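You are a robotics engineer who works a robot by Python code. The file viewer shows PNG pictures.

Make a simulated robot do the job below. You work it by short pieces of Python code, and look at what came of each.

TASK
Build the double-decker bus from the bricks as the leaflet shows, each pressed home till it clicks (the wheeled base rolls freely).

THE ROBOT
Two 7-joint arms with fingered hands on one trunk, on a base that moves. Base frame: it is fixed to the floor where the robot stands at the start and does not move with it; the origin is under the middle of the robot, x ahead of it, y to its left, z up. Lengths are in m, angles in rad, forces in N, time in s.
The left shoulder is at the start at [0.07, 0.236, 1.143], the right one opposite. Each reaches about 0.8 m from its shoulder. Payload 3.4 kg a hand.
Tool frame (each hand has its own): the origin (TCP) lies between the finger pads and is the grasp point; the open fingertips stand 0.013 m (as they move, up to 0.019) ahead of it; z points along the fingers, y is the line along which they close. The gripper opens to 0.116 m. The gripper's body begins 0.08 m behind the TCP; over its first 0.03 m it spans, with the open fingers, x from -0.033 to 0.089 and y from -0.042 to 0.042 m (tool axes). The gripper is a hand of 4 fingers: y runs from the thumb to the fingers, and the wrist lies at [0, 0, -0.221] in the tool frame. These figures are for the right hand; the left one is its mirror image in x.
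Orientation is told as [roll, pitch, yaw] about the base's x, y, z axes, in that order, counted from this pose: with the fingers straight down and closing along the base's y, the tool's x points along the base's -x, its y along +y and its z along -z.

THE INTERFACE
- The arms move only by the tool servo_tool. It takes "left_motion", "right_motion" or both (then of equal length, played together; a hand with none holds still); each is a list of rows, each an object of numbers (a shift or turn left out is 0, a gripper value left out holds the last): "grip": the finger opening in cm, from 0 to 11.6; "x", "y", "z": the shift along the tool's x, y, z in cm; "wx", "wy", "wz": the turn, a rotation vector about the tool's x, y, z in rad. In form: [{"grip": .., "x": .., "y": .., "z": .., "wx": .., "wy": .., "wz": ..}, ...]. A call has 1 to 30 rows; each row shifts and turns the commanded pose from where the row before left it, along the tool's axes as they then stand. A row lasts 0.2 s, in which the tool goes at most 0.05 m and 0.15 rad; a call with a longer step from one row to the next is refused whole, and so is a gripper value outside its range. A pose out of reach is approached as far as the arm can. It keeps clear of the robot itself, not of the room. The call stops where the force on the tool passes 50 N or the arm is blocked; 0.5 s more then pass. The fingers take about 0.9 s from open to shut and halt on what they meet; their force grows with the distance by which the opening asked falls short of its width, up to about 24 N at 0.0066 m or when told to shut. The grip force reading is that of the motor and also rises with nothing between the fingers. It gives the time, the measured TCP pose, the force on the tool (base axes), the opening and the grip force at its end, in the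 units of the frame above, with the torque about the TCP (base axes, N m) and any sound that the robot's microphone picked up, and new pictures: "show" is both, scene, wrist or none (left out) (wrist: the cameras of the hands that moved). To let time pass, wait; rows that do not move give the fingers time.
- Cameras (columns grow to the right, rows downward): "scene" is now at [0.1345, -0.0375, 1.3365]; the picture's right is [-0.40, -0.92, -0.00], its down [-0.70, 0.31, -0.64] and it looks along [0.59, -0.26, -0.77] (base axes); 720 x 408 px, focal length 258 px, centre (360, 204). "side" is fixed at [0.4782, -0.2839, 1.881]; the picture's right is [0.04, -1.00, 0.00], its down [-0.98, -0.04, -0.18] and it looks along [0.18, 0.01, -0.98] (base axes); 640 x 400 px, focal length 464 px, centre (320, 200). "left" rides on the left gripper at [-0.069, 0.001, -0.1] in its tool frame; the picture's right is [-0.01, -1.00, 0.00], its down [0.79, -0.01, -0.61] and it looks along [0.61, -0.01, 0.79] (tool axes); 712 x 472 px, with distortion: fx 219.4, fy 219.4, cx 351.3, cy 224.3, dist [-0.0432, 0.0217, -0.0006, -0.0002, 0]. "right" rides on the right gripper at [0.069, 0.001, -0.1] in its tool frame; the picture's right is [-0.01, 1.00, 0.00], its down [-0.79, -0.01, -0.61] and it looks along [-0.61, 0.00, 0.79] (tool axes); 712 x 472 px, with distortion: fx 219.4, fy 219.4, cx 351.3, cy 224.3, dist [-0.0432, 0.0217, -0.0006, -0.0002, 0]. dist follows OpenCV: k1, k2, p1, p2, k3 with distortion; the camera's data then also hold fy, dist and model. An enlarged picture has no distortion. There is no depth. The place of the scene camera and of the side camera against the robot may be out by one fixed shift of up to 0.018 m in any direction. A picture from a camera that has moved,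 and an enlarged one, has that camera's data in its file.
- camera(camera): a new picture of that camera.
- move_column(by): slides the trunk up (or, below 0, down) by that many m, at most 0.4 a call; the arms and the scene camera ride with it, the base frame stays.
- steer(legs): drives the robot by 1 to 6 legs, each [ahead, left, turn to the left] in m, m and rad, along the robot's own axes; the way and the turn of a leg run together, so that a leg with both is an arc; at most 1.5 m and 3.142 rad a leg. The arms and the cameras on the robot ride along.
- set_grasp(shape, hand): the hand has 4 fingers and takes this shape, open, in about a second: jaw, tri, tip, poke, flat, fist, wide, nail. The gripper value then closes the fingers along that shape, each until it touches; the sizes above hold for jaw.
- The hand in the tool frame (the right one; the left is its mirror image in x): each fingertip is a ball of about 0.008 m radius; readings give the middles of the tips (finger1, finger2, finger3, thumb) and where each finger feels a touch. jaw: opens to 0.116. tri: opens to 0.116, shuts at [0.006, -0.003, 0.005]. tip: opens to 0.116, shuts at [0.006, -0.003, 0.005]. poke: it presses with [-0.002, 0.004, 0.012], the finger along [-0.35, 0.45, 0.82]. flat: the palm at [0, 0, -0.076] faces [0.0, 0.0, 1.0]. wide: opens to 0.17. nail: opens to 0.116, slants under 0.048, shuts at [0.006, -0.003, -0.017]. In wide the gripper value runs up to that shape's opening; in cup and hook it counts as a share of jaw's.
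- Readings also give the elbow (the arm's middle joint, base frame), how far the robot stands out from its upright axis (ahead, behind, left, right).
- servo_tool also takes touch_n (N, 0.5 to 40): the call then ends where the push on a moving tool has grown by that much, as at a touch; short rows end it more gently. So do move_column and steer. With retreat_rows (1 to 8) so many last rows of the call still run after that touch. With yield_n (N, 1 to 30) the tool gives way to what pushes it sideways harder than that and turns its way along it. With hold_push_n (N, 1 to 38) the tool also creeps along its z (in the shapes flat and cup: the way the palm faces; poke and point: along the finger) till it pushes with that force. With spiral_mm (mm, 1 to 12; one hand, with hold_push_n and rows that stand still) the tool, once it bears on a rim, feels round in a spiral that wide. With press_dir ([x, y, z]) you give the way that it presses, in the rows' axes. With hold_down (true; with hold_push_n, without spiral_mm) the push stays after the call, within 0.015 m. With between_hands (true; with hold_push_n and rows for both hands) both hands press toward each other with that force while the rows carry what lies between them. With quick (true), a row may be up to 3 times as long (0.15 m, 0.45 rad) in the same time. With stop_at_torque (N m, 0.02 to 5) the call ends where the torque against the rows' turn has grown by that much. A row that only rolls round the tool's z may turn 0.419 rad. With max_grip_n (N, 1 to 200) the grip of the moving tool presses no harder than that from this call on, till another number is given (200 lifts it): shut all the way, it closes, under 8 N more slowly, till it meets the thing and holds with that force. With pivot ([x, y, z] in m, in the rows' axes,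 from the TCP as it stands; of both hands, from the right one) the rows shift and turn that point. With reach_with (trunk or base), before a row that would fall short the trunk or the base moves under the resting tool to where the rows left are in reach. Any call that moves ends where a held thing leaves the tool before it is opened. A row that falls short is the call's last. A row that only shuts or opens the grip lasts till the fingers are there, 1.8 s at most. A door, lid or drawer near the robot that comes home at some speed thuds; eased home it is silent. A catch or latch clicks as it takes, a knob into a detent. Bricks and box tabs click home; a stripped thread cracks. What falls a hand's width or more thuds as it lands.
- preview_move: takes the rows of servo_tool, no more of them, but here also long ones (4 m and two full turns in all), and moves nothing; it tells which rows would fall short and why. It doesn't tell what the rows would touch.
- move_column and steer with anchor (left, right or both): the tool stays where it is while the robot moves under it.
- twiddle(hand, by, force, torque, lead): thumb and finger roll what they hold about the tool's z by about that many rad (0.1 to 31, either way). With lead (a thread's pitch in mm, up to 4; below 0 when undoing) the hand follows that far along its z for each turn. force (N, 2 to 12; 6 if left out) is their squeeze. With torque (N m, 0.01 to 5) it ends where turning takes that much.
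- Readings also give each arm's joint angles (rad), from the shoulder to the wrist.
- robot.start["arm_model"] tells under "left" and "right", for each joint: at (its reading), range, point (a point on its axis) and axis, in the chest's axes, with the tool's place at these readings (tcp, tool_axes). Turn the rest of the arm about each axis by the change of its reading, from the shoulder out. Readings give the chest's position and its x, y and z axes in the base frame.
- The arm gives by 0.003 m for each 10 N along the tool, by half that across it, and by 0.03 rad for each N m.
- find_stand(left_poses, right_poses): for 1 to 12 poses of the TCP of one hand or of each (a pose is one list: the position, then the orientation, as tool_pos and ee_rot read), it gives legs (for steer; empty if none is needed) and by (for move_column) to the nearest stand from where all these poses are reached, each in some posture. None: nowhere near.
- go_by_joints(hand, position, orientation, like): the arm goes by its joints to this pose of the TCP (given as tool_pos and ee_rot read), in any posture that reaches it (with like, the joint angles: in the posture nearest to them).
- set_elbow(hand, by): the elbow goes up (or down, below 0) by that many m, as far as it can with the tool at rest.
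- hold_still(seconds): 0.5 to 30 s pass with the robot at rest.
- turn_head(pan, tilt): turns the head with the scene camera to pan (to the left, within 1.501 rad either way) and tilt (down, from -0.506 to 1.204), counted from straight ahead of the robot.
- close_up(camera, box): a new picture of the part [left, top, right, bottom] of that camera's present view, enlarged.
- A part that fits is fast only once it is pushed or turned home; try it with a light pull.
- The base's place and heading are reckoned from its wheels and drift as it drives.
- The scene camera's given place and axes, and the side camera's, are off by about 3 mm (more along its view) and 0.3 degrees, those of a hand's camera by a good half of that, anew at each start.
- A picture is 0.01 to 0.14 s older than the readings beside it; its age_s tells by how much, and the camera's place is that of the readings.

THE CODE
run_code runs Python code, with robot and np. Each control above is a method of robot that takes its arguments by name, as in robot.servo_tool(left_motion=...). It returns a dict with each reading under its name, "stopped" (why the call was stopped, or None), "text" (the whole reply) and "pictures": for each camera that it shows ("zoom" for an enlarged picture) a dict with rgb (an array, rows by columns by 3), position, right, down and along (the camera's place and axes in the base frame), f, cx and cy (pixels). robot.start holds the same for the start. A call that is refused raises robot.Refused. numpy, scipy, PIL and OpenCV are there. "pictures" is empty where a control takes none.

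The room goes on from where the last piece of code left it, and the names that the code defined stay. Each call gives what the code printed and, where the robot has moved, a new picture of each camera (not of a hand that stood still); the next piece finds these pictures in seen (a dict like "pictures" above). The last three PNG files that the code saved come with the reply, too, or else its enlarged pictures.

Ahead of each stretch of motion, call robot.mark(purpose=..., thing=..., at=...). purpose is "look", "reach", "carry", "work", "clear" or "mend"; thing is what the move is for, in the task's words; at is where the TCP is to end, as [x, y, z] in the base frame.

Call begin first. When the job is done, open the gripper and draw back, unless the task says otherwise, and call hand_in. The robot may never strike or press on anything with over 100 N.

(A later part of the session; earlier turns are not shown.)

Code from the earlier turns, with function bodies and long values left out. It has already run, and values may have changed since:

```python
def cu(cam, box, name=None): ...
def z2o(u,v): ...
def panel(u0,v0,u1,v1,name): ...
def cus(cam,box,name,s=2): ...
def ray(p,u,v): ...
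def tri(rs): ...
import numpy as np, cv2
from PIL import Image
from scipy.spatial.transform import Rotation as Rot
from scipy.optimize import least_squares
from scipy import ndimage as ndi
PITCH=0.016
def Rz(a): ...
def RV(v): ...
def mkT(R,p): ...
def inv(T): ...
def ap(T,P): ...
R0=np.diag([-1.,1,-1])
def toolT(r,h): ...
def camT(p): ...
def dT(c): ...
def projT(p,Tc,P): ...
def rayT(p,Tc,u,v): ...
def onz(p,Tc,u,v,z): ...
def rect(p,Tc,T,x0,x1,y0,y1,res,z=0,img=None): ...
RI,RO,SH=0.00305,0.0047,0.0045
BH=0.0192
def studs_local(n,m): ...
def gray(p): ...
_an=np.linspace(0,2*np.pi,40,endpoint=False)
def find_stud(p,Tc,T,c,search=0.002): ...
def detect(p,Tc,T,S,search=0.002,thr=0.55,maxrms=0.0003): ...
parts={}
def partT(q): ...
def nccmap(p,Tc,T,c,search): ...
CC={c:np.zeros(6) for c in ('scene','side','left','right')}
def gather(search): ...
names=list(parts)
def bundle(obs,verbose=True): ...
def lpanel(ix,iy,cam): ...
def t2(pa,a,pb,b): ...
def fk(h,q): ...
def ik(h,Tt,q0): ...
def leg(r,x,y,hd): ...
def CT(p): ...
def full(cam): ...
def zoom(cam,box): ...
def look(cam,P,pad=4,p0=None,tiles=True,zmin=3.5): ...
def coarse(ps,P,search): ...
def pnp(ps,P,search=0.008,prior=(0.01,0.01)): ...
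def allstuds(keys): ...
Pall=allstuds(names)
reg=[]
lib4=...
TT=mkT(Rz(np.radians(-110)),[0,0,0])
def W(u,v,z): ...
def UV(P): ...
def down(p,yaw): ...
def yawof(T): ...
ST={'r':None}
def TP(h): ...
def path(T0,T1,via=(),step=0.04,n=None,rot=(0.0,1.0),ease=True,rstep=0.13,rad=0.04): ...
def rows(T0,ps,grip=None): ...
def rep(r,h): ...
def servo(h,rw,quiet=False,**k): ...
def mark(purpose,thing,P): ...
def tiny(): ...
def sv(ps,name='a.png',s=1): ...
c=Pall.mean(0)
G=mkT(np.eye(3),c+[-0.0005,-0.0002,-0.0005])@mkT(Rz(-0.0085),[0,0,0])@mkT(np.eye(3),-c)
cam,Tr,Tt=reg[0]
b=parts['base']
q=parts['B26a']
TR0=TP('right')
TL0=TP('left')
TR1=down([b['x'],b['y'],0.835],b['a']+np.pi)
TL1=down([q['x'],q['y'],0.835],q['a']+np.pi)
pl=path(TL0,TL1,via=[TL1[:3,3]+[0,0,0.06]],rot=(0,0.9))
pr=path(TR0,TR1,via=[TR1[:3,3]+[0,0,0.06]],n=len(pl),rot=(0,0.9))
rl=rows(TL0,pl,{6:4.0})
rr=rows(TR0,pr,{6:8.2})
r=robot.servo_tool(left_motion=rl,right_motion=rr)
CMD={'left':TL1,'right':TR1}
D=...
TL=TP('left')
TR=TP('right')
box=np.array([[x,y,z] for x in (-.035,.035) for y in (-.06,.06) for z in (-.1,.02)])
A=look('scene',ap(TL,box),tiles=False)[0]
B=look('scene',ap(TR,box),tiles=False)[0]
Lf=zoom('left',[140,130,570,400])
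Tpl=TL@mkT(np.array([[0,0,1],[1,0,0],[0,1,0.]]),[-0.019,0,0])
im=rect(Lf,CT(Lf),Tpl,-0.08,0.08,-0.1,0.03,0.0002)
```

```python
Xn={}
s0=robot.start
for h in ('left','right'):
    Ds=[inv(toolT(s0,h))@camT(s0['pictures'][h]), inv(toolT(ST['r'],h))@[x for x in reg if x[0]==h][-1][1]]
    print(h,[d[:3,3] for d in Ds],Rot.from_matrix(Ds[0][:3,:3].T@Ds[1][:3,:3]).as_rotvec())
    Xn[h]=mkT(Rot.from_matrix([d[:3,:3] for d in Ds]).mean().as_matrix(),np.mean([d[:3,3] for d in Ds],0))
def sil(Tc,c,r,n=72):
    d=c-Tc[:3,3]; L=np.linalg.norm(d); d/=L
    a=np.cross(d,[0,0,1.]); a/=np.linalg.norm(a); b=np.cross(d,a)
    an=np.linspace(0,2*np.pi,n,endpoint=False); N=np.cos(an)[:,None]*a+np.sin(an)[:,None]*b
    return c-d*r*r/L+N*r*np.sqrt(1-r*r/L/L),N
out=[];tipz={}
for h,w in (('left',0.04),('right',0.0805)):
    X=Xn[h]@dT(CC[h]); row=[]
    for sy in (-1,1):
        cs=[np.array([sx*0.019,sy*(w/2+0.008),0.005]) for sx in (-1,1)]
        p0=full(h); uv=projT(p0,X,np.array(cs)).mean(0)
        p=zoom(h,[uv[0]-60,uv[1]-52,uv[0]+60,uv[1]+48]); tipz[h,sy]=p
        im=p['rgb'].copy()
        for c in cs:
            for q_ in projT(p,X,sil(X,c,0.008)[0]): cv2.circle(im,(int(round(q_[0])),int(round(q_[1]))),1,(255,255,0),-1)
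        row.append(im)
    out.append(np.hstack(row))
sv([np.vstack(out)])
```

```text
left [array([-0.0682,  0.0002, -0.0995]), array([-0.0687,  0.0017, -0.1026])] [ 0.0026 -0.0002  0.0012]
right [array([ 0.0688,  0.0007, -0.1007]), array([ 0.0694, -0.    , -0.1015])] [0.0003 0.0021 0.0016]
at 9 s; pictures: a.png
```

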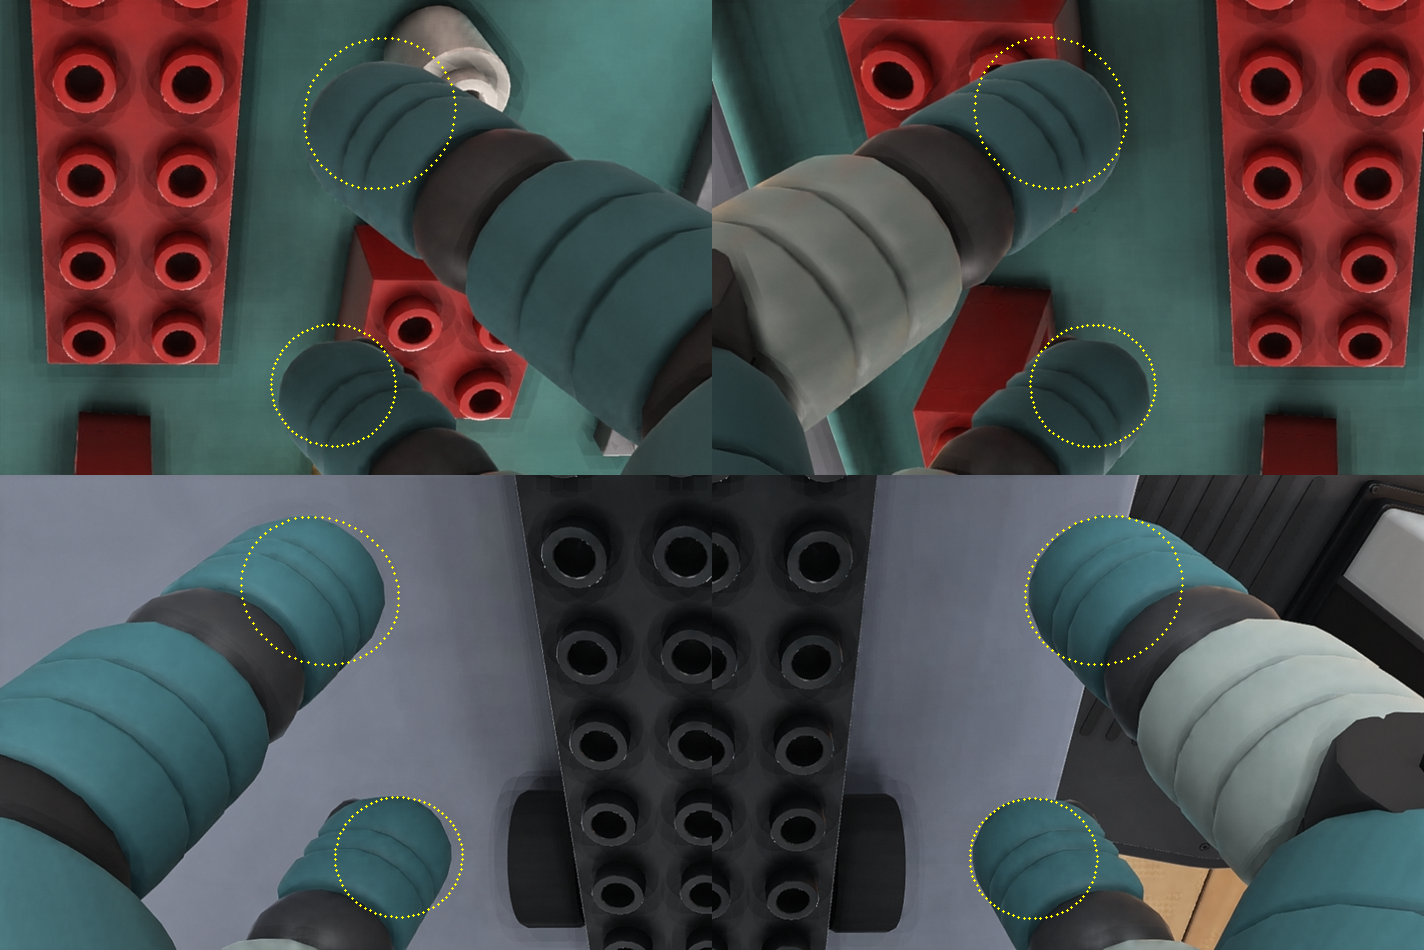

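```python
def tipedges(p,X,c,axis,r=0.0076,rng=0.0035):
    S,N=sil(X,c,r,90); m=N@axis>0.12; out=[]
    im=ndi.gaussian_filter(p['rgb'].astype(float),(1,1,0) if 'dist' not in p else (0.5,0.5,0))
    ts=np.arange(-rng,rng,0.00005)
    for s,n in zip(S[m],N[m]):
        uv=projT(p,X,s+ts[:,None]*n)
        pr=np.stack([ndi.map_coordinates(im[...,k],[uv[:,1],uv[:,0]],order=1) for k in range(3)],1)
        g=np.linalg.norm(ndi.gaussian_filter1d(pr,2,axis=0,order=1),axis=1); j=np.argmax(g)
        if 2<j<len(ts)-3: out.append(uv[j])
    return out
XH={}
for h,w in (('left',0.04),('right',0.0805)):
    X=Xn[h]@dT(CC[h]); data=[]
    for sy in (-1,1):
        for sx in (-1,1):
            for k,(p,ww,ang) in enumerate(((tipz[h,sy],w,20 if h=='left' else 5),(s0['pictures'][h],0.116,-15))):
                c=np.array([sx*0.019,sy*(ww/2+0.008),0.005]); ax=np.array([0,-sy*np.sin(np.radians(ang)),np.cos(np.radians(ang))])
                for uv in tipedges(p,X,c,ax): data.append((c,k,sy,rayT(p,np.eye(4),*uv)[1]))
    C_=np.array([d[0] for d in data]);K_=np.array([d[1] for d in data]);SY=np.array([d[2] for d in data]);D_=np.array([d[3] for d in data])
    def f(x):
        T=Xn[h]@dT(x[:6]); c=C_+np.outer(SY*(K_==0)*x[7],[0,1,0]); d=D_@T[:3,:3].T
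        return np.r_[(np.linalg.norm(np.cross(c-T[:3,3],d),axis=1)-x[6])/0.0003/3,x[:3]/0.002,(x[3:6]-CC[h][3:])/0.002,x[7]/0.001]
    s=least_squares(f,np.r_[CC[h],0.0076,0],loss='cauchy',f_scale=0.5,x_scale=0.001); print(h,len(data),s.x,np.median(np.abs(s.fun))*0.9,'mm'); XH[h]=Xn[h]@dT(s.x[:6]); print(XH[h])
def trueTool(h,P,search=0.005,zmin=3.5,verbose=True):
    ps=look(h,P,zmin=zmin); D,x,n,e=pnp(ps,P,search,prior=(0.003,0.003))
    T=D@CT(ps[0])@inv(XH[h])
    if verbose: print(h,'pnp',x,n,round(e,3))
    return T
def dif(A,B):
    D=inv(A)@B; return np.r_[D[:3,3]*1000,np.degrees(Rot.from_matrix(D[:3,:3]).as_rotvec())].round(2)
for h,P in (('left',allstuds(['B26a','Q1','Q3','Q2','W2','O1','Y24','W3','W1','G44','G46'])),('right',allstuds(['base']))):
    T=trueTool(h,P); print(dif(CMD[h],T),dif(TP(h),T))
tiny()
```

```text
left 316 [ 0.0011 -0.0035  0.004  -0.0253 -0.0059  0.      0.0078  0.    ] 0.15944085324332177 mm
[[-0.0053  0.7792  0.6268 -0.0688]
 [-1.     -0.0068 -0.     -0.0001]
 [ 0.0042 -0.6268  0.7792 -0.0958]
 [ 0.      0.      0.      1.    ]]
right 316 [ 0.0017 -0.0006  0.0025 -0.0214  0.0023 -0.0001  0.0079  0.0003] 0.1346311995608163 mm
[[-0.0082 -0.7814 -0.624   0.0681]
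 [ 1.     -0.0075 -0.0037  0.0021]
 [-0.0018 -0.624   0.7814 -0.0987]
 [ 0.      0.      0.      1.    ]]
left pnp [-0.0012 -0.0007 -0.0018  0.0006  0.0014  0.0003] 64 0.097
[-2.    2.45 -3.28  0.22 -1.29 -0.02] [ 1.36  1.57 -3.08  0.22 -1.4  -0.08]
right pnp [-0.0028  0.0014 -0.001  -0.0016 -0.0014 -0.0019] 39 0.055
[ 0.01  2.02 -2.    0.16  1.38  0.02] [ 0.78  2.3  -0.81  0.04  1.1   0.13]
at 9 s; pictures: t.png
```

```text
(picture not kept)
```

```python
for h,w in (('left',0.04),('right',0.0805)):
    X=Xn[h]@dT(CC[h]); data=[]
    for sy in (-1,1):
        for sx in (-1,1):
            for k,(p,ww,ang) in enumerate(((tipz[h,sy],w,20 if h=='left' else 5),(s0['pictures'][h],0.116,-15))):
                c=np.array([sx*0.019,sy*(ww/2+0.008),0.005]); ax=np.array([0,-sy*np.sin(np.radians(ang)),np.cos(np.radians(ang))])
                for uv in tipedges(p,X,c,ax): data.append((c,k,sy,rayT(p,np.eye(4),*uv)[1]))
    C_=np.array([d[0] for d in data]);K_=np.array([d[1] for d in data]);SY=np.array([d[2] for d in data]);D_=np.array([d[3] for d in data])
    def f(x):
        T=Xn[h]@dT(np.r_[x[:3],CC[h][3:]]); c=C_+np.outer(SY*(K_==0)*x[4],[0,1,0]); d=D_@T[:3,:3].T
        return np.r_[(np.linalg.norm(np.cross(c-T[:3,3],d),axis=1)-x[3])/0.0003/3,x[:3]/0.002,x[4]/0.001]
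    s=least_squares(f,np.r_[CC[h][:3],0.0076,0],loss='soft_l1',f_scale=0.5,x_scale=0.001); print(h,len(data),s.x,np.median(np.abs(s.fun))*0.9,'mm'); XH[h]=Xn[h]@dT(np.r_[s.x[:3],CC[h][3:]]); print(XH[h][:3,3])
TRU={}
for h,P in (('left',allstuds(['B26a','Q1','Q3','Q2','W2','O1','Y24','W3','W1','G44','G46'])),('right',allstuds(['base']))):
    T=trueTool(h,P); print(dif(CMD[h],T),dif(TP(h),T)); TRU[h]=T
tiny()
```

```text
left 316 [ 0.0003 -0.0005  0.0042  0.0079  0.0002] 0.2539946056212775 mm
[-0.0663  0.0006 -0.0974]
right 316 [0.0018 0.0015 0.0027 0.0081 0.0005] 0.2335315538314403 mm
[ 0.0662  0.0021 -0.0998]
left pnp [-0.0012 -0.0007 -0.0018  0.0006  0.0014  0.0003] 64 0.096
[-2.32  2.31 -3.26 -0.07  0.03  0.08] [ 1.04  1.43 -3.06 -0.07 -0.08  0.01]
right pnp [-0.0028  0.0014 -0.001  -0.0016 -0.0014 -0.0019] 39 0.058
[ 0.07  2.05 -2.16  0.15  0.35 -0.  ] [ 0.84  2.34 -0.96  0.03  0.07  0.11]
at 9 s; pictures: t.png
```

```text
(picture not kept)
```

```python
old={h:XH[h].copy() for h in XH}
XH['left'][:3,3]=[-0.0675,0.0006,-0.099]; XH['right'][:3,3]=[0.067,0.002,-0.1008]
BT={h:TRU[h]@old[h]@inv(XH[h]) for h in XH}
for h in BT: print(dif(TP(h),BT[h]))
def go(h,T1,via=(),grip=None,step=0.04,rot=(0,1),n=None,rad=0.04,tail=(),**k):
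    ps=path(BT[h],T1,via,step=step,rot=rot,n=n,rad=rad)
    r=servo(h,rows(BT[h],ps,grip)+list(tail),**k); BT[h]=T1.copy(); return r
b=parts['base']
Tg=down([b['x'],b['y'],0.794],b['a']+np.pi)
mark('reach','wheeled base',Tg[:3,3])
r=go('right',Tg,step=0.02,tail=[dict(grip=5.7)],max_grip_n=12)
print(r['text'])
```

```text
[ 2.27  1.45 -1.44 -0.07 -0.08  0.01]
[0.05 2.41 0.04 0.03 0.07 0.11]
right t=11.2 uvz [0.4224 0.5838 0.7945] rp [ 0.002 -0.003] yaw 70.39 F [0.3, 0.7, 0.1] M [-0.02, -0.02, 0.01] w 0.0583 g 6.3 | right_touch: [[0.0189, 0.0319, 0.0051], [-0.0193, 0.032, 0.0052], [-0.0189, -0.0326, 0.0051], [0.0192, -0.0323, 0.004]] ; right joints allow a turn about the tool's z of: [2.618, -3.84]
time: 11.2
left_tool_pos: [0.6765, 0.0603, 0.8354]
left_ee_rot: [0.0, 0.002, 1.256]
left_ft_force: [-0.3, -0.7, -0.6]
left_moment: [0.0, -0.03, -0.01]
left_gripper_width: 0.0391
left_grasp_force: 0.0
left_shape: jaw
left_fingertips: [[-0.0191, 0.028, 0.0052], [0.0186, 0.0279, 0.0044], [0.0191, -0.0282, 0.0046], [-0.0192, -0.0278, 0.0052]]
left_joint angles: [1.508, 1.834, -1.782, 1.866, -1.635, 1.306, 0.276]
left_elbow: [0.4178, 0.1999, 1.1421]
right_tool_pos: [0.4082, -0.5984, 0.795]
right_ee_rot: [0.002, -0.003, 1.237]
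right_ft_force: [0.3, 0.7, 0.1]
right_moment: [-0.02, -0.02, 0.01]
right_gripper_width: 0.0583
right_grasp_force: 6.3
right_shape: jaw
right_fingertips: [[0.0192, 0.0372, 0.0042], [-0.0192, 0.0387, 0.0051], [-0.0188, -0.0366, 0.0049], [0.0185, -0.037, 0.0042]]
right_touch: [[0.0189, 0.0319, 0.0051], [-0.0193, 0.032, 0.0052], [-0.0189, -0.0326, 0.0051], [0.0192, -0.0323, 0.004]]
right_joint angles: [0.983, 0.81, -1.264, 1.852, -1.984, 1.548, 0.768]
right_elbow: [0.1202, -0.7032, 1.0353]
right joints allow a turn about the tool's z of: [2.618, -3.84]
trunk travel left (down, up): [-0.65, 0.29]
robot x, y, heading: [0.1256, -0.2159, -0.558]
stands out: [0.51, 0.263, 0.621, 0.485]
chest position: [0.13, -0.2192, 1.1431]
chest axes: [[0.8514, -0.5246, -0.0019], [0.5246, 0.8514, -0.0009], [0.0021, -0.0002, 1.0]]
head pan, tilt: [0.33, 1.0]
at 11 s; pictures: scene, right, side
```

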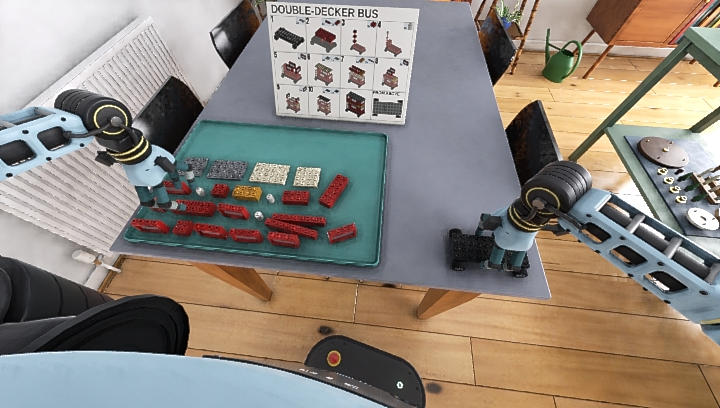

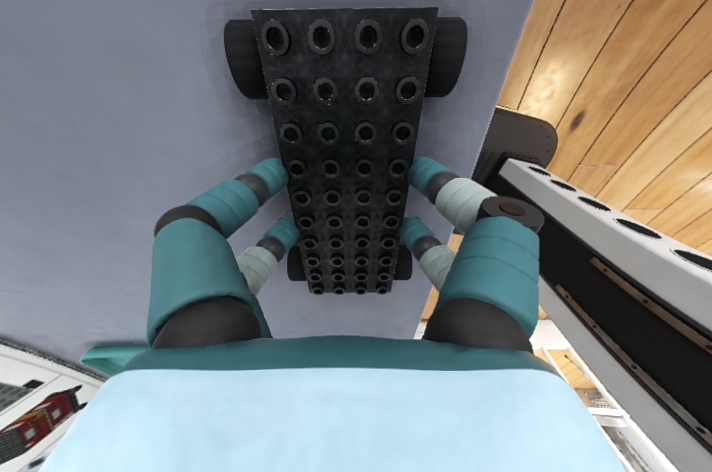

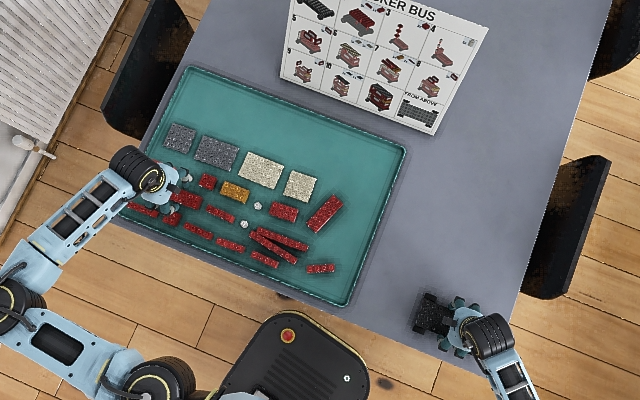

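```python
lib5=r'''
def fitpose(ps,T0,S,search=0.003,prior=(0.005,0.005,0.005,0.05,0.05,0.05),thr=0.6,passes=None,ret=False):
    """pose of a rigid set of studs S (local), map frame"""
    T=T0.copy()
    if search>0.003: T=mkT(np.eye(3),coarse(ps,ap(T,S[::max(1,len(S)//24)]),search))@T
    Ti=T.copy(); pr=np.array(prior)
    for srch in passes or (0.003,0.001):
        ob=[]
        for p in ps:
            d=detect(p,CT(p),T,S,srch,thr=thr)
            if d: ob.append((p,S[[o[0] for o in d]],np.array([o[1] for o in d]),[o[0] for o in d]))
        if not ob: return (T0,0,9,[]) if ret else (T0,0,9)
        def f(x): return np.r_[np.concatenate([(projT(p,CT(p),ap(Ti@dT(x),Q))-uv).ravel() for p,Q,uv,_ in ob])/0.4,x/pr]
        s=least_squares(f,np.zeros(6),loss='soft_l1',x_scale=0.001); T=Ti@dT(s.x)
    n=len(set(k for o in ob for k in o[3])); e=np.median(np.abs(s.fun[:-6]))*0.4
    return (T,n,e,ob) if ret else (T,n,e)
def dif(A,B):
    D=inv(A)@B; return np.r_[D[:3,3]*1000,np.degrees(Rot.from_matrix(D[:3,:3]).as_rotvec())].round(2)
'''
open('lib5.py','w').write(lib5); exec(lib5)
Sb=studs_local(10,4)
ps=look('right',allstuds(['base']))
for p in ps: p['T']=BT['right']@XH['right']
T,n,e=fitpose(ps,partT(b),Sb); print(n,e,dif(partT(b),T))
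T1=mkT(np.eye(3),Rz(b['a'])@[-0.138,0,0])@BT['right']
mark('carry','wheeled base',T1[:3,3])
r=go('right',T1,step=0.03)
ps=look('scene',ap(mkT(np.eye(3),Rz(b['a'])@[-0.138,0,0]),allstuds(['base'])))
Tb,n,e=fitpose(ps,mkT(np.eye(3),Rz(b['a'])@[-0.138,0,0])@partT(b),Sb,0.006,prior=(.005,.005,.0005,.002,.002,.05)); print(n,e,UV(Tb[:3,3]),dif(partT(b),Tb))
tiny()
```

```text
36 0.07367706532980378 [ 0.71 -0.03  0.02  0.09 -0.14  0.01]
right t=13.1 uvz [0.2828 0.5844 0.796 ] rp [ 0.002 -0.001] yaw 70.39 F [0.3, 0.3, 0.3] M [0.0, -0.03, -0.01] w 0.0586 g 7.0 | right_touch: [[0.0191, 0.0317, 0.0059], [-0.0194, 0.0318, 0.0052], [-0.0184, -0.0319, 0.005], [0.0192, -0.032, 0.0045]] ; right joints allow a turn about the tool's z of: [2.269, -4.189]
22 0.06610896605565131 [0.2843 0.5824 0.7987] [-138.6     0.58    1.61    0.01   -0.16    0.05]
at 13 s; pictures: scene, right, side, t.png
```

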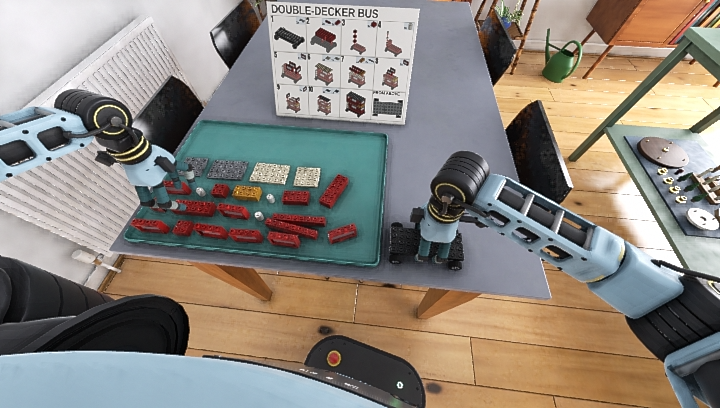

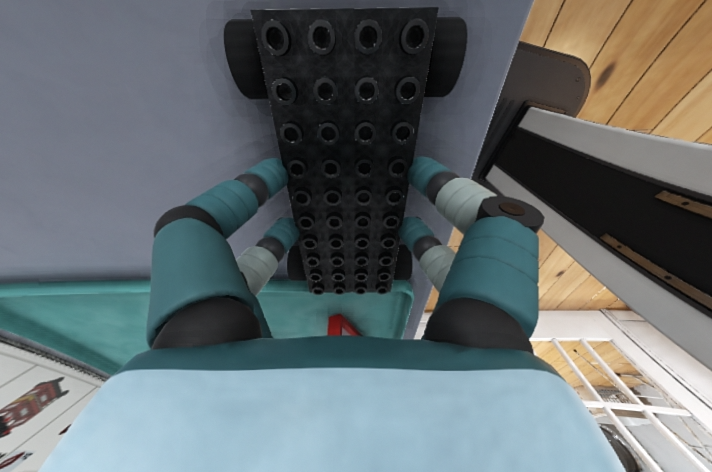

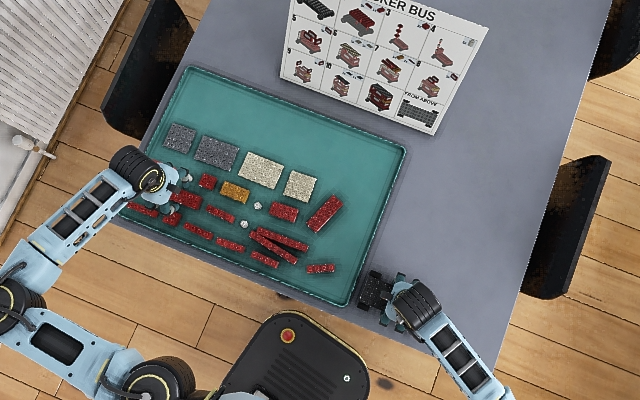

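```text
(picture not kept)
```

```python
T1=down(W(0.53,0.58,0.92),yawof(BT['right']))
mark('clear','wheeled base',T1[:3,3])
ps_=path(BT['right'],T1,via=[BT['right'][:3,3]+[0,0,0.07]])
r=servo('right',[dict(grip=8.0)]+rows(BT['right'],ps_)); BT['right']=T1
for cam in ('scene','side','right'):
    ps=look(cam,ap(Tb,Sb))
    T,n,e=fitpose(ps,Tb,Sb,0.006,prior=(.005,.005,.005,.002,.002,.05)); print(cam,n,e,UV(T[:3,3]),dif(Tb,T))
    if cam=='side': Tside=T
tiny()
```

```text
right t=16.5 uvz [0.5294 0.5813 0.9189] rp [ 0.002 -0.005] yaw 70.39 F [-0.3, 0.2, 0.7] M [0.02, 0.0, 0.02] w 0.0799 g 0.1 | right joints allow a turn about the tool's z of: [2.443, -3.491]
scene 40 0.05286200839201172 [0.2843 0.5822 0.7967] [-0.05 -0.2  -1.94  0.    0.07 -0.1 ]
side 16 0.038091917080464555 [0.2843 0.582  0.7965] [ 0.01 -0.37 -2.2  -0.    0.   -0.06]
right 40 0.04882416975573278 [0.2833 0.5833 0.797 ] [-1.06  0.94 -1.68 -0.04  0.34  0.06]
at 17 s; pictures: scene, right, side, t.png
```

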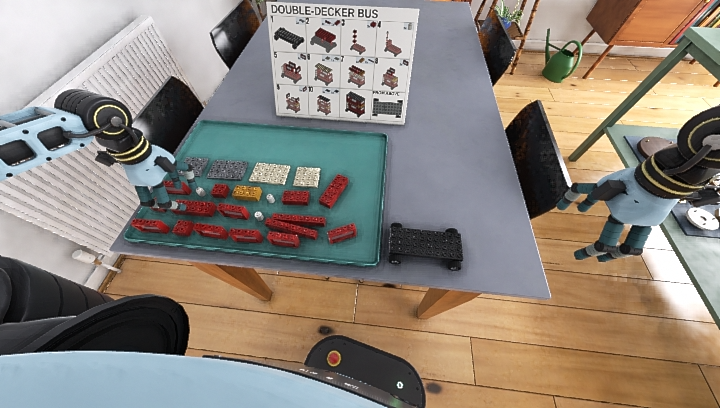

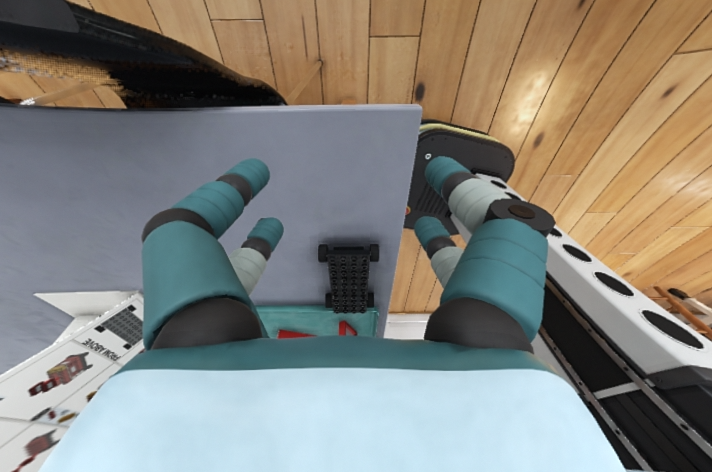

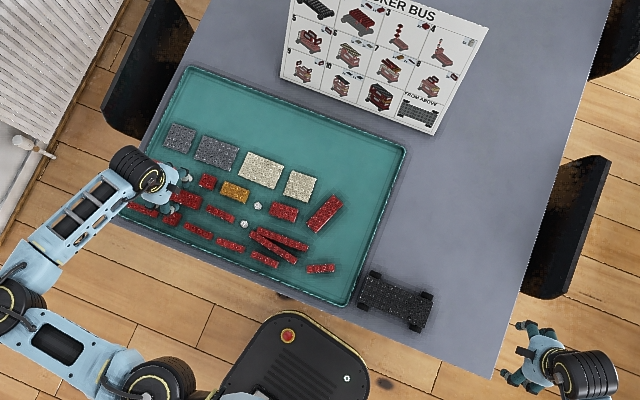

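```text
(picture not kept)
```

```python
Tbus=mkT(Rz(np.arctan2(Tside[1,0],Tside[0,0])),[Tside[0,3],Tside[1,3],0.7969])
ZF=0.7892-SH-BH   # tray floor
def near(key,rad=0.11):
    q=parts[key]; P=allstuds([k for k in ontray]); return P[np.linalg.norm(P[:,:2]-[q['x'],q['y']],axis=1)<rad]
ontray=[k for k in names if k!='base']
BT['left']=trueTool('left',near('B26a'))
q=parts['B26a']
Tg=down([q['x'],q['y'],ZF+0.0145+0.005],q['a']+np.pi); print(dif(BT['left'],Tg))
mark('reach','red 2x6 brick',Tg[:3,3])
r=go('left',Tg,via=[Tg[:3,3]+[0,0,0.03]],step=0.02,tail=[dict(grip=1.8)],max_grip_n=200)
print(r['left_fingertips'])
ps=look('left',allstuds(['B26a']))
for p in ps: p['T']=BT['left']@XH['left']
T,n,e=fitpose(ps,partT(q),studs_local(6,2)); print(n,e,dif(partT(q),T))
sv(ps[:2])
```

```text
left pnp [-0.0009 -0.0007  0.0003  0.0002  0.0008 -0.0005] 30 0.079
[ 0.53 -2.03 51.48  0.1  -0.01 -0.07]
left t=19.1 uvz [-0.2847  0.6179  0.786 ] rp [0.    0.002] yaw 71.48 F [0.4, 0.1, 3.0] M [0.06, 0.05, -0.02] w 0.0239 g 23.2 | left_touch: [[-0.0193, 0.0161, 0.004], [0.019, 0.0154, 0.0039], [0.0188, -0.0158, 0.0042], [-0.019, -0.0165, 0.0028]] ; left joints allow a turn about the tool's z of: [3.142, -2.618]
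[[-0.0194, 0.0174, 0.0041], [0.018, 0.0181, 0.0039], [0.0192, -0.0181, 0.0039], [-0.0182, -0.0181, 0.004]]
12 0.21339714872283366 [-2.35  0.11 -1.43  0.16 -0.13 -0.11]
at 19 s; pictures: scene, left, side, a.png
```

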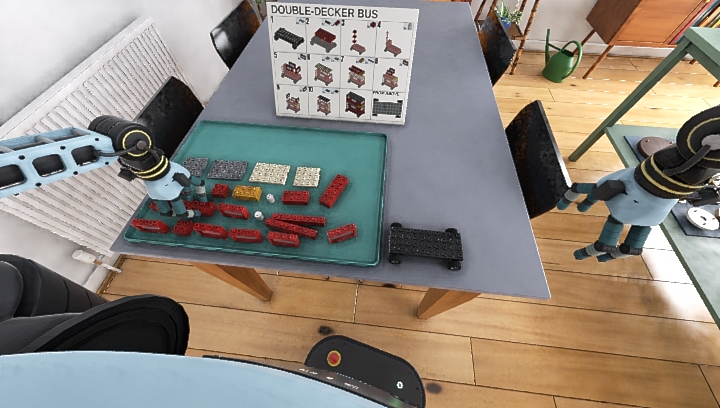

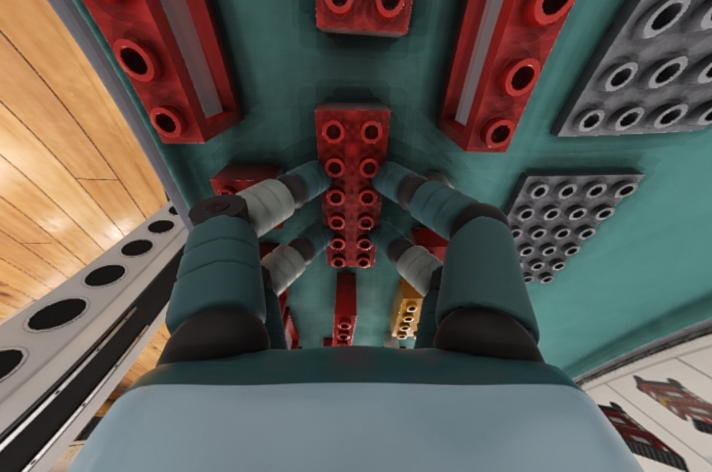

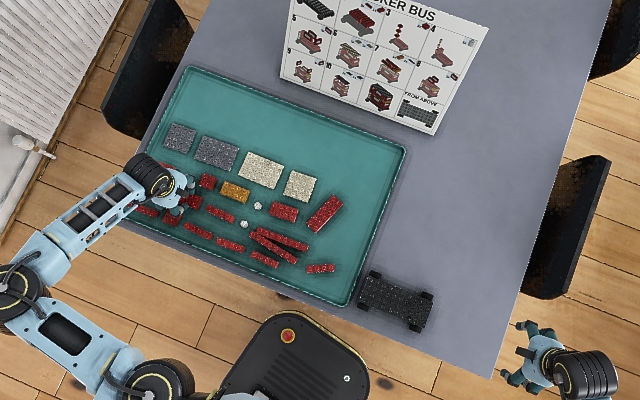

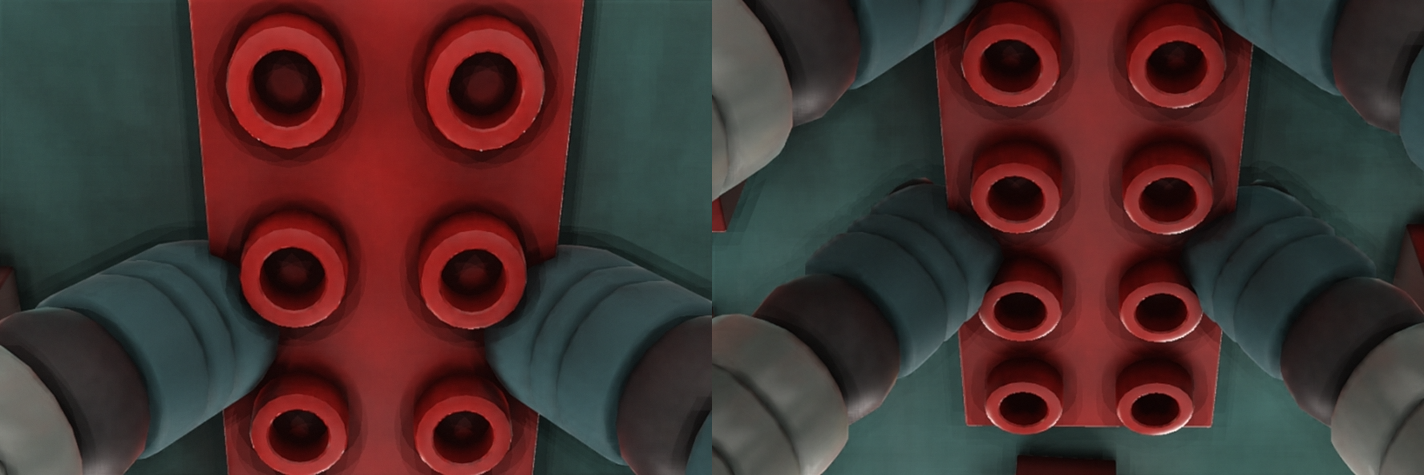

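```python
def slot(i0,j0,ni,nj,ztop,rotq=0):
    """pose (stud-top frame) in the bus frame of a part covering ni x nj cells from (i0,j0), whose top surface is ztop above the base's top"""
    return mkT(Rz(rotq*np.pi/2),[(i0+(ni-1)/2-4.5)*PITCH,(j0+(nj-1)/2-1.5)*PITCH,ztop])
held=dict(key='B26a',S=studs_local(6,2),Tp=inv(BT['left'])@T)   # part in tool frame
goal=slot(2,2,6,2,BH)
Th=mkT(np.eye(3),[0,0,SH+0.008])@Tbus@goal@inv(held['Tp'])
print(dif(down(Th[:3,3],yawof(Th)),Th))
p0=BT['left'][:3,3]
mark('carry','red 2x6 brick',(Tbus@goal@inv(held['Tp']))[:3,3])
r=go('left',Th,via=[[p0[0],p0[1],0.875],[Th[0,3],Th[1,3],0.875]],step=0.045)
ps=look('left',ap(Tbus,Sb))
print(len(ps))
Tc=CT(ps[0])
Tp,n,e=fitpose(ps,Tc@inv(XH['left'])@held['Tp'],held['S']); print('held',n,e,dif(held['Tp'],XH['left']@inv(Tc)@Tp))
Tb,n,e=fitpose(ps,Tbus,Sb,0.005); print('bus',n,e,dif(Tbus,Tb))
print('rel',dif(Tb@goal,Tp))
tiny()
```

```text
[ 0.    0.    0.   -0.16 -0.13 -0.  ]
left t=23.9 uvz [0.2838 0.5997 0.8267] rp [-0.003 -0.002] yaw 70.56 F [-0.1, 0.3, 0.1] M [0.0, 0.0, 0.04] w 0.0237 g 21.0 | left_touch: [[-0.0186, 0.016, 0.0041], [0.0189, 0.015, 0.0034], [0.0191, -0.0161, 0.0043], [-0.0199, -0.0164, 0.0033]] ; left joints allow a turn about the tool's z of: [4.538, -1.396]
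2
held 12 0.12472166976579047 [ 0.13  0.17  0.36  0.25 -0.04  0.26]
bus 6 0.03099614602953693 [-1.09  2.15 -0.47  0.47  0.05 -0.  ]
rel [-0.46  0.09 13.21 -0.07 -0.08  0.47]
at 24 s; pictures: scene, left, side, t.png
```

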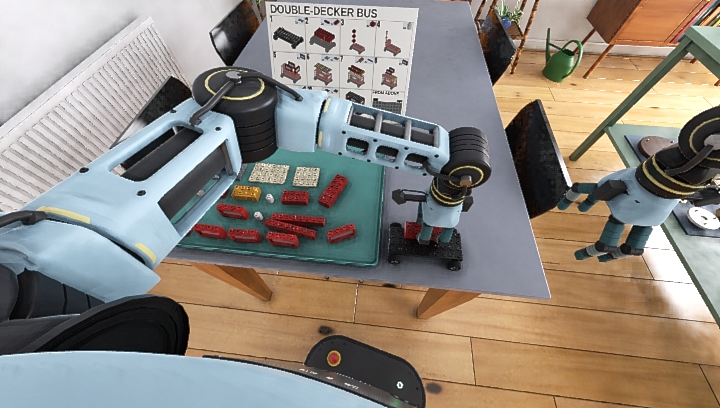

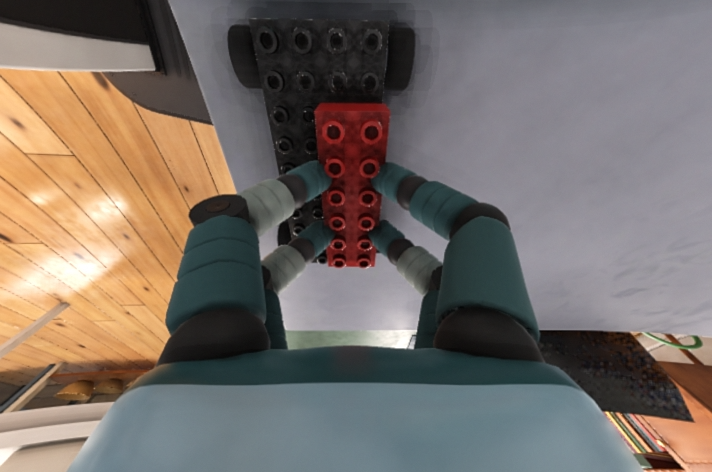

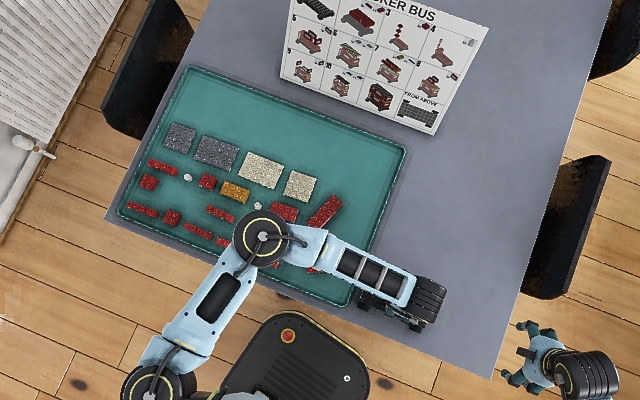

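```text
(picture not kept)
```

```python
lib6=r'''
def joint(views,Tb,Sb_,Tp,Sp,thr=0.5,pprior=(0.005,0.005,0.005,0.05,0.05,0.05),cprior=(0.002,0.003),passes=(0.0035,0.001),verbose=True):
    """views: {cam:[pics]}; bus frame fixed, each camera gets a small correction; returns part pose and corrections"""
    cs=[c for c in views if views[c]]; x=np.zeros(6*len(cs)+6); c0=Tp[:3,3]
    def mk(v): return mkT(np.eye(3),c0)@dT(v)@mkT(np.eye(3),-c0)
    for srch in passes:
        ob=[]
        for j,c in enumerate(cs):
            for p in views[c]:
                Tc=mk(x[6*j+6:6*j+12])@CT(p)
                for w,(T,S) in enumerate(((Tb,Sb_),(Tp@dT(x[:6]),Sp))):
                    if S is None or len(S)==0: continue
                    d=detect(p,Tc,T,S,srch,thr=thr)
                    if d: ob.append((j,p,CT(p),w,S[[o[0] for o in d]],np.array([o[1] for o in d]),[o[0] for o in d]))
        pr=np.r_[pprior,np.tile(np.r_[[cprior[0]]*3,[cprior[1]]*3],len(cs))]
        def res(x): return [projT(p,mk(x[6*j+6:6*j+12])@Tc,ap(Tp@dT(x[:6]) if w else Tb,Q))-uv for j,p,Tc,w,Q,uv,_ in ob]
        def f(x):
            e=np.concatenate([r_.ravel() for r_ in res(x)])/0.4
            return np.r_[np.sign(e)*np.sqrt(np.log1p(e*e/2)*2),x/pr]
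        s=least_squares(f,x,x_scale=0.001); x=s.x
    sd=np.sqrt(np.diag(np.linalg.inv(s.jac.T@s.jac)))[:6]
    if verbose:
        R_=res(x); t=''
        for j,c in enumerate(cs):
            for w in (0,1):
                k=[i for i,o in enumerate(ob) if o[0]==j and o[3]==w]
                if k: t+=' %s/%s n=%d e=%.2f'%(c,'bp'[w],len(set(m for i in k for m in ob[i][6])),np.median(np.concatenate([np.hypot(*R_[i].T) for i in k])))
        print(t,' sd',(sd*[1000,1000,1000,57,57,57]).round(2))
    return Tp@dT(x[:6]),{c:mk(x[6*j+6:6*j+12]) for j,c in enumerate(cs)},ob
def draw(p,D,items,ob=None,gain=1.):
    im=np.clip(255*(p['rgb']/255.)**(1/gain),0,255).astype(np.uint8).copy(); Tc=D@CT(p)
    for T,S,col in items:
        for c in S:
            Pw=ap(T,c+np.stack([np.cos(_an),np.sin(_an),0*_an],1)*RO)
            if (ap(inv(Tc),Pw)[:,2]<0.02).any(): continue
            for q in projT(p,Tc,Pw)[::2]: 
                if abs(q).max()<3000: cv2.circle(im,(int(round(q[0])),int(round(q[1]))),1,col,-1)
    for o in ob or []:
        if o[1] is p:
            for q in o[5]: cv2.circle(im,(int(round(q[0])),int(round(q[1]))),3,(0,255,0),-1)
    return im
'''
open('lib6.py','w').write(lib6); exec(lib6)
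V={'left':ps,'scene':look('scene',ap(Tbus,Sb)),'right':look('right',ap(Tbus,Sb))}
for cs in (['left'],['scene'],['right'],['left','scene','right']):
    Tq,Ds,ob=joint({c:V[c] for c in cs},Tbus,Sb,Tp,held['S']); print(cs,dif(Tbus@goal,Tq))
ims=[draw(p,Ds[c],[(Tbus,Sb,(255,255,0)),(Tq,held['S'],(0,255,255))],ob,1.6) for c in V for p in V[c]]
sv(ims[:2],'a.png');sv(ims[2:4],'b.png')
```

```text
left/b n=10 e=0.10 left/p n=12 e=0.22  sd [0.09 0.1  0.18 0.29 0.16 0.05]
['left'] [-0.48 -0.13 13.55  0.35 -0.11  0.48]
 scene/b n=20 e=0.10 scene/p n=6 e=0.08  sd [0.32 0.72 1.36 0.99 0.85 0.44]
['scene'] [-0.63 -0.38 14.1   0.05 -0.15  0.42]
 right/b n=19 e=0.11 right/p n=12 e=0.07  sd [1.17 0.11 0.73 0.26 0.16 0.08]
['right'] [-1.42 -0.16 13.11  0.33  0.14  0.49]
 left/b n=10 e=0.10 left/p n=12 e=0.23 scene/b n=21 e=0.11 scene/p n=6 e=0.13 right/b n=19 e=0.11 right/p n=12 e=0.08  sd [0.05 0.05 0.07 0.18 0.07 0.04]
['left', 'scene', 'right'] [-0.52 -0.17 13.66  0.33 -0.01  0.47]
at 24 s; pictures: a.png, b.png
```

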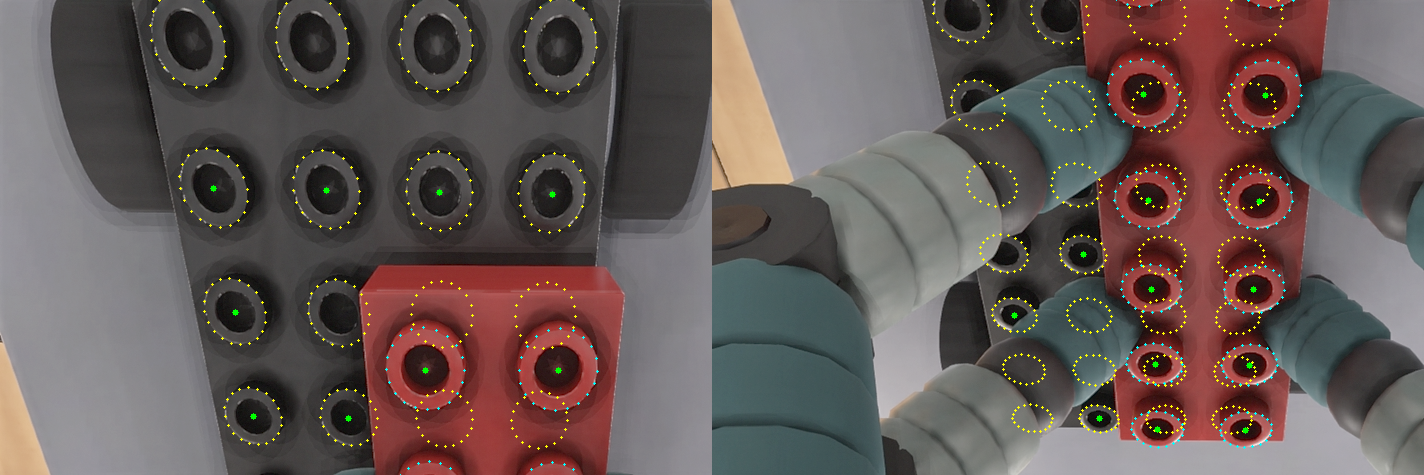

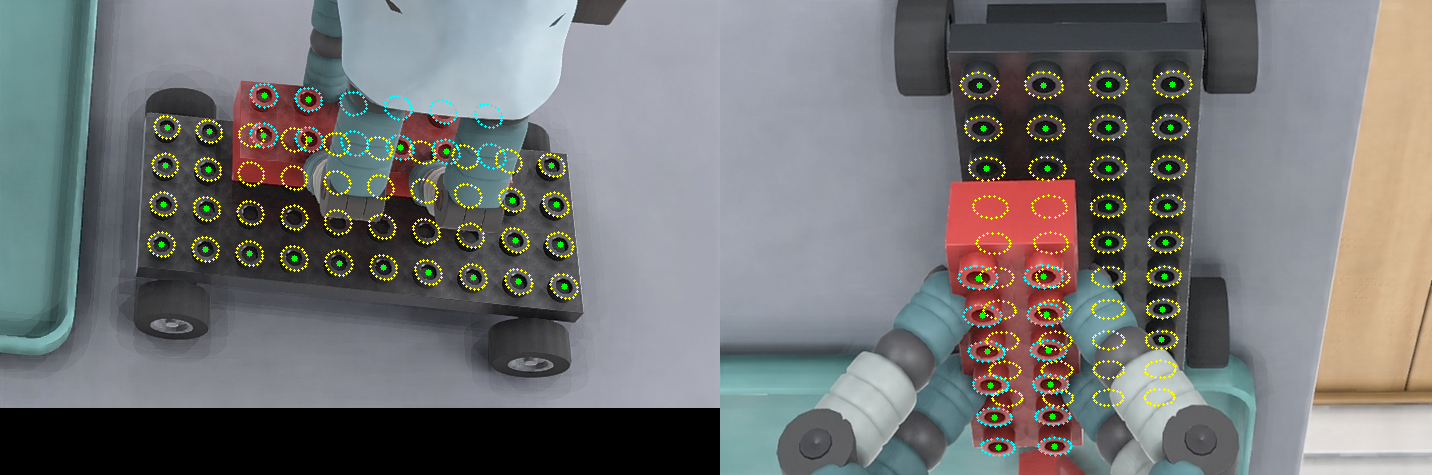

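```python
_look=look
def look(cam,P,**k):
    P=np.asarray(P); return _look(cam,np.concatenate([P+d for d in np.array([[1,0,0],[-1,0,0],[0,1,0],[0,-1,0]])*0.008]),**k)
def settle(h,Tq,Ds,ps):
    BT[h]=Ds[h]@CT(ps[0])@inv(XH[h]); held['Tp']=inv(BT[h])@Tq
settle('left',Tq,Ds,V['left'])
Tseat=Tbus@goal@inv(held['Tp'])
up=lambda T,d: mkT(np.eye(3),[0,0,d])@T
pp=path(BT['left'],up(Tseat,0.0065),n=2)+[up(Tseat,d) for d in np.arange(0.005,-0.0071,-0.0015)]
mark('work','red 2x6 brick',Tseat[:3,3])
r=servo('left',rows(BT['left'],pp),touch_n=12); print(r['stopped'],r['left_fingertips'])
def measure(Tguess,Sb_,cams=('left','scene','right'),**k):
    global V,Ds,ob
    P=np.concatenate([ap(Tbus,Sb_),ap(Tguess,held['S'])])
    V={c:look(c,P) for c in cams}
    Tq,Ds,ob=joint(V,Tbus,Sb_,Tguess,held['S'],**k)
    print('rel',dif(Tbus@goal,Tq))
    return Tq
Tq=measure(up(Tbus@goal,0.002),Sb)
print({c:dif(Tbus,inv(Ds[c])@Tbus) for c in Ds})
sv([V['scene'][0],V['right'][0]])
```

```text
left t=26.1 uvz [0.2865 0.5997 0.8151] rp [0.007 0.   ] yaw 69.87 F [-0.4, 0.8, 3.4] M [-0.02, 0.01, 0.0] w 0.0238 g 21.7 | left_touch: [[-0.0185, 0.0162, 0.004], [0.0197, 0.0147, 0.0037], [0.0195, -0.0154, 0.004], [-0.0188, -0.016, 0.0033]] ; left joints allow a turn about the tool's z of: [4.538, -1.396] ; stopped in row 9 (left hand): the force on the tool changed by as much as was asked; the commanded pose now lies on the row's line, as far along as the tool got
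stopped in row 9 (left hand): the force on the tool changed by as much as was asked; the commanded pose now lies on the row's line, as far along as the tool got [[-0.0194, 0.0174, 0.0041], [0.0196, 0.0174, 0.0037], [0.0192, -0.0181, 0.0039], [-0.0193, -0.0166, 0.0022]]
 left/b n=18 e=0.59 left/p n=12 e=0.29 scene/b n=21 e=0.09 scene/p n=6 e=0.21 right/b n=17 e=0.16 right/p n=12 e=0.15  sd [0.04 0.04 0.07 0.18 0.07 0.03]
rel [-0.    0.06  3.16  0.   -0.07  0.03]
{'left': array([ 1.38,  1.01, -0.2 ,  0.02, -0.02, -0.03]), 'scene': array([ 1.32, -0.07,  0.58,  0.03,  0.07, -0.04]), 'right': array([ 0.91,  0.74,  0.6 , -0.01,  0.14, -0.01])}
at 26 s; pictures: scene, left, side, a.png
```

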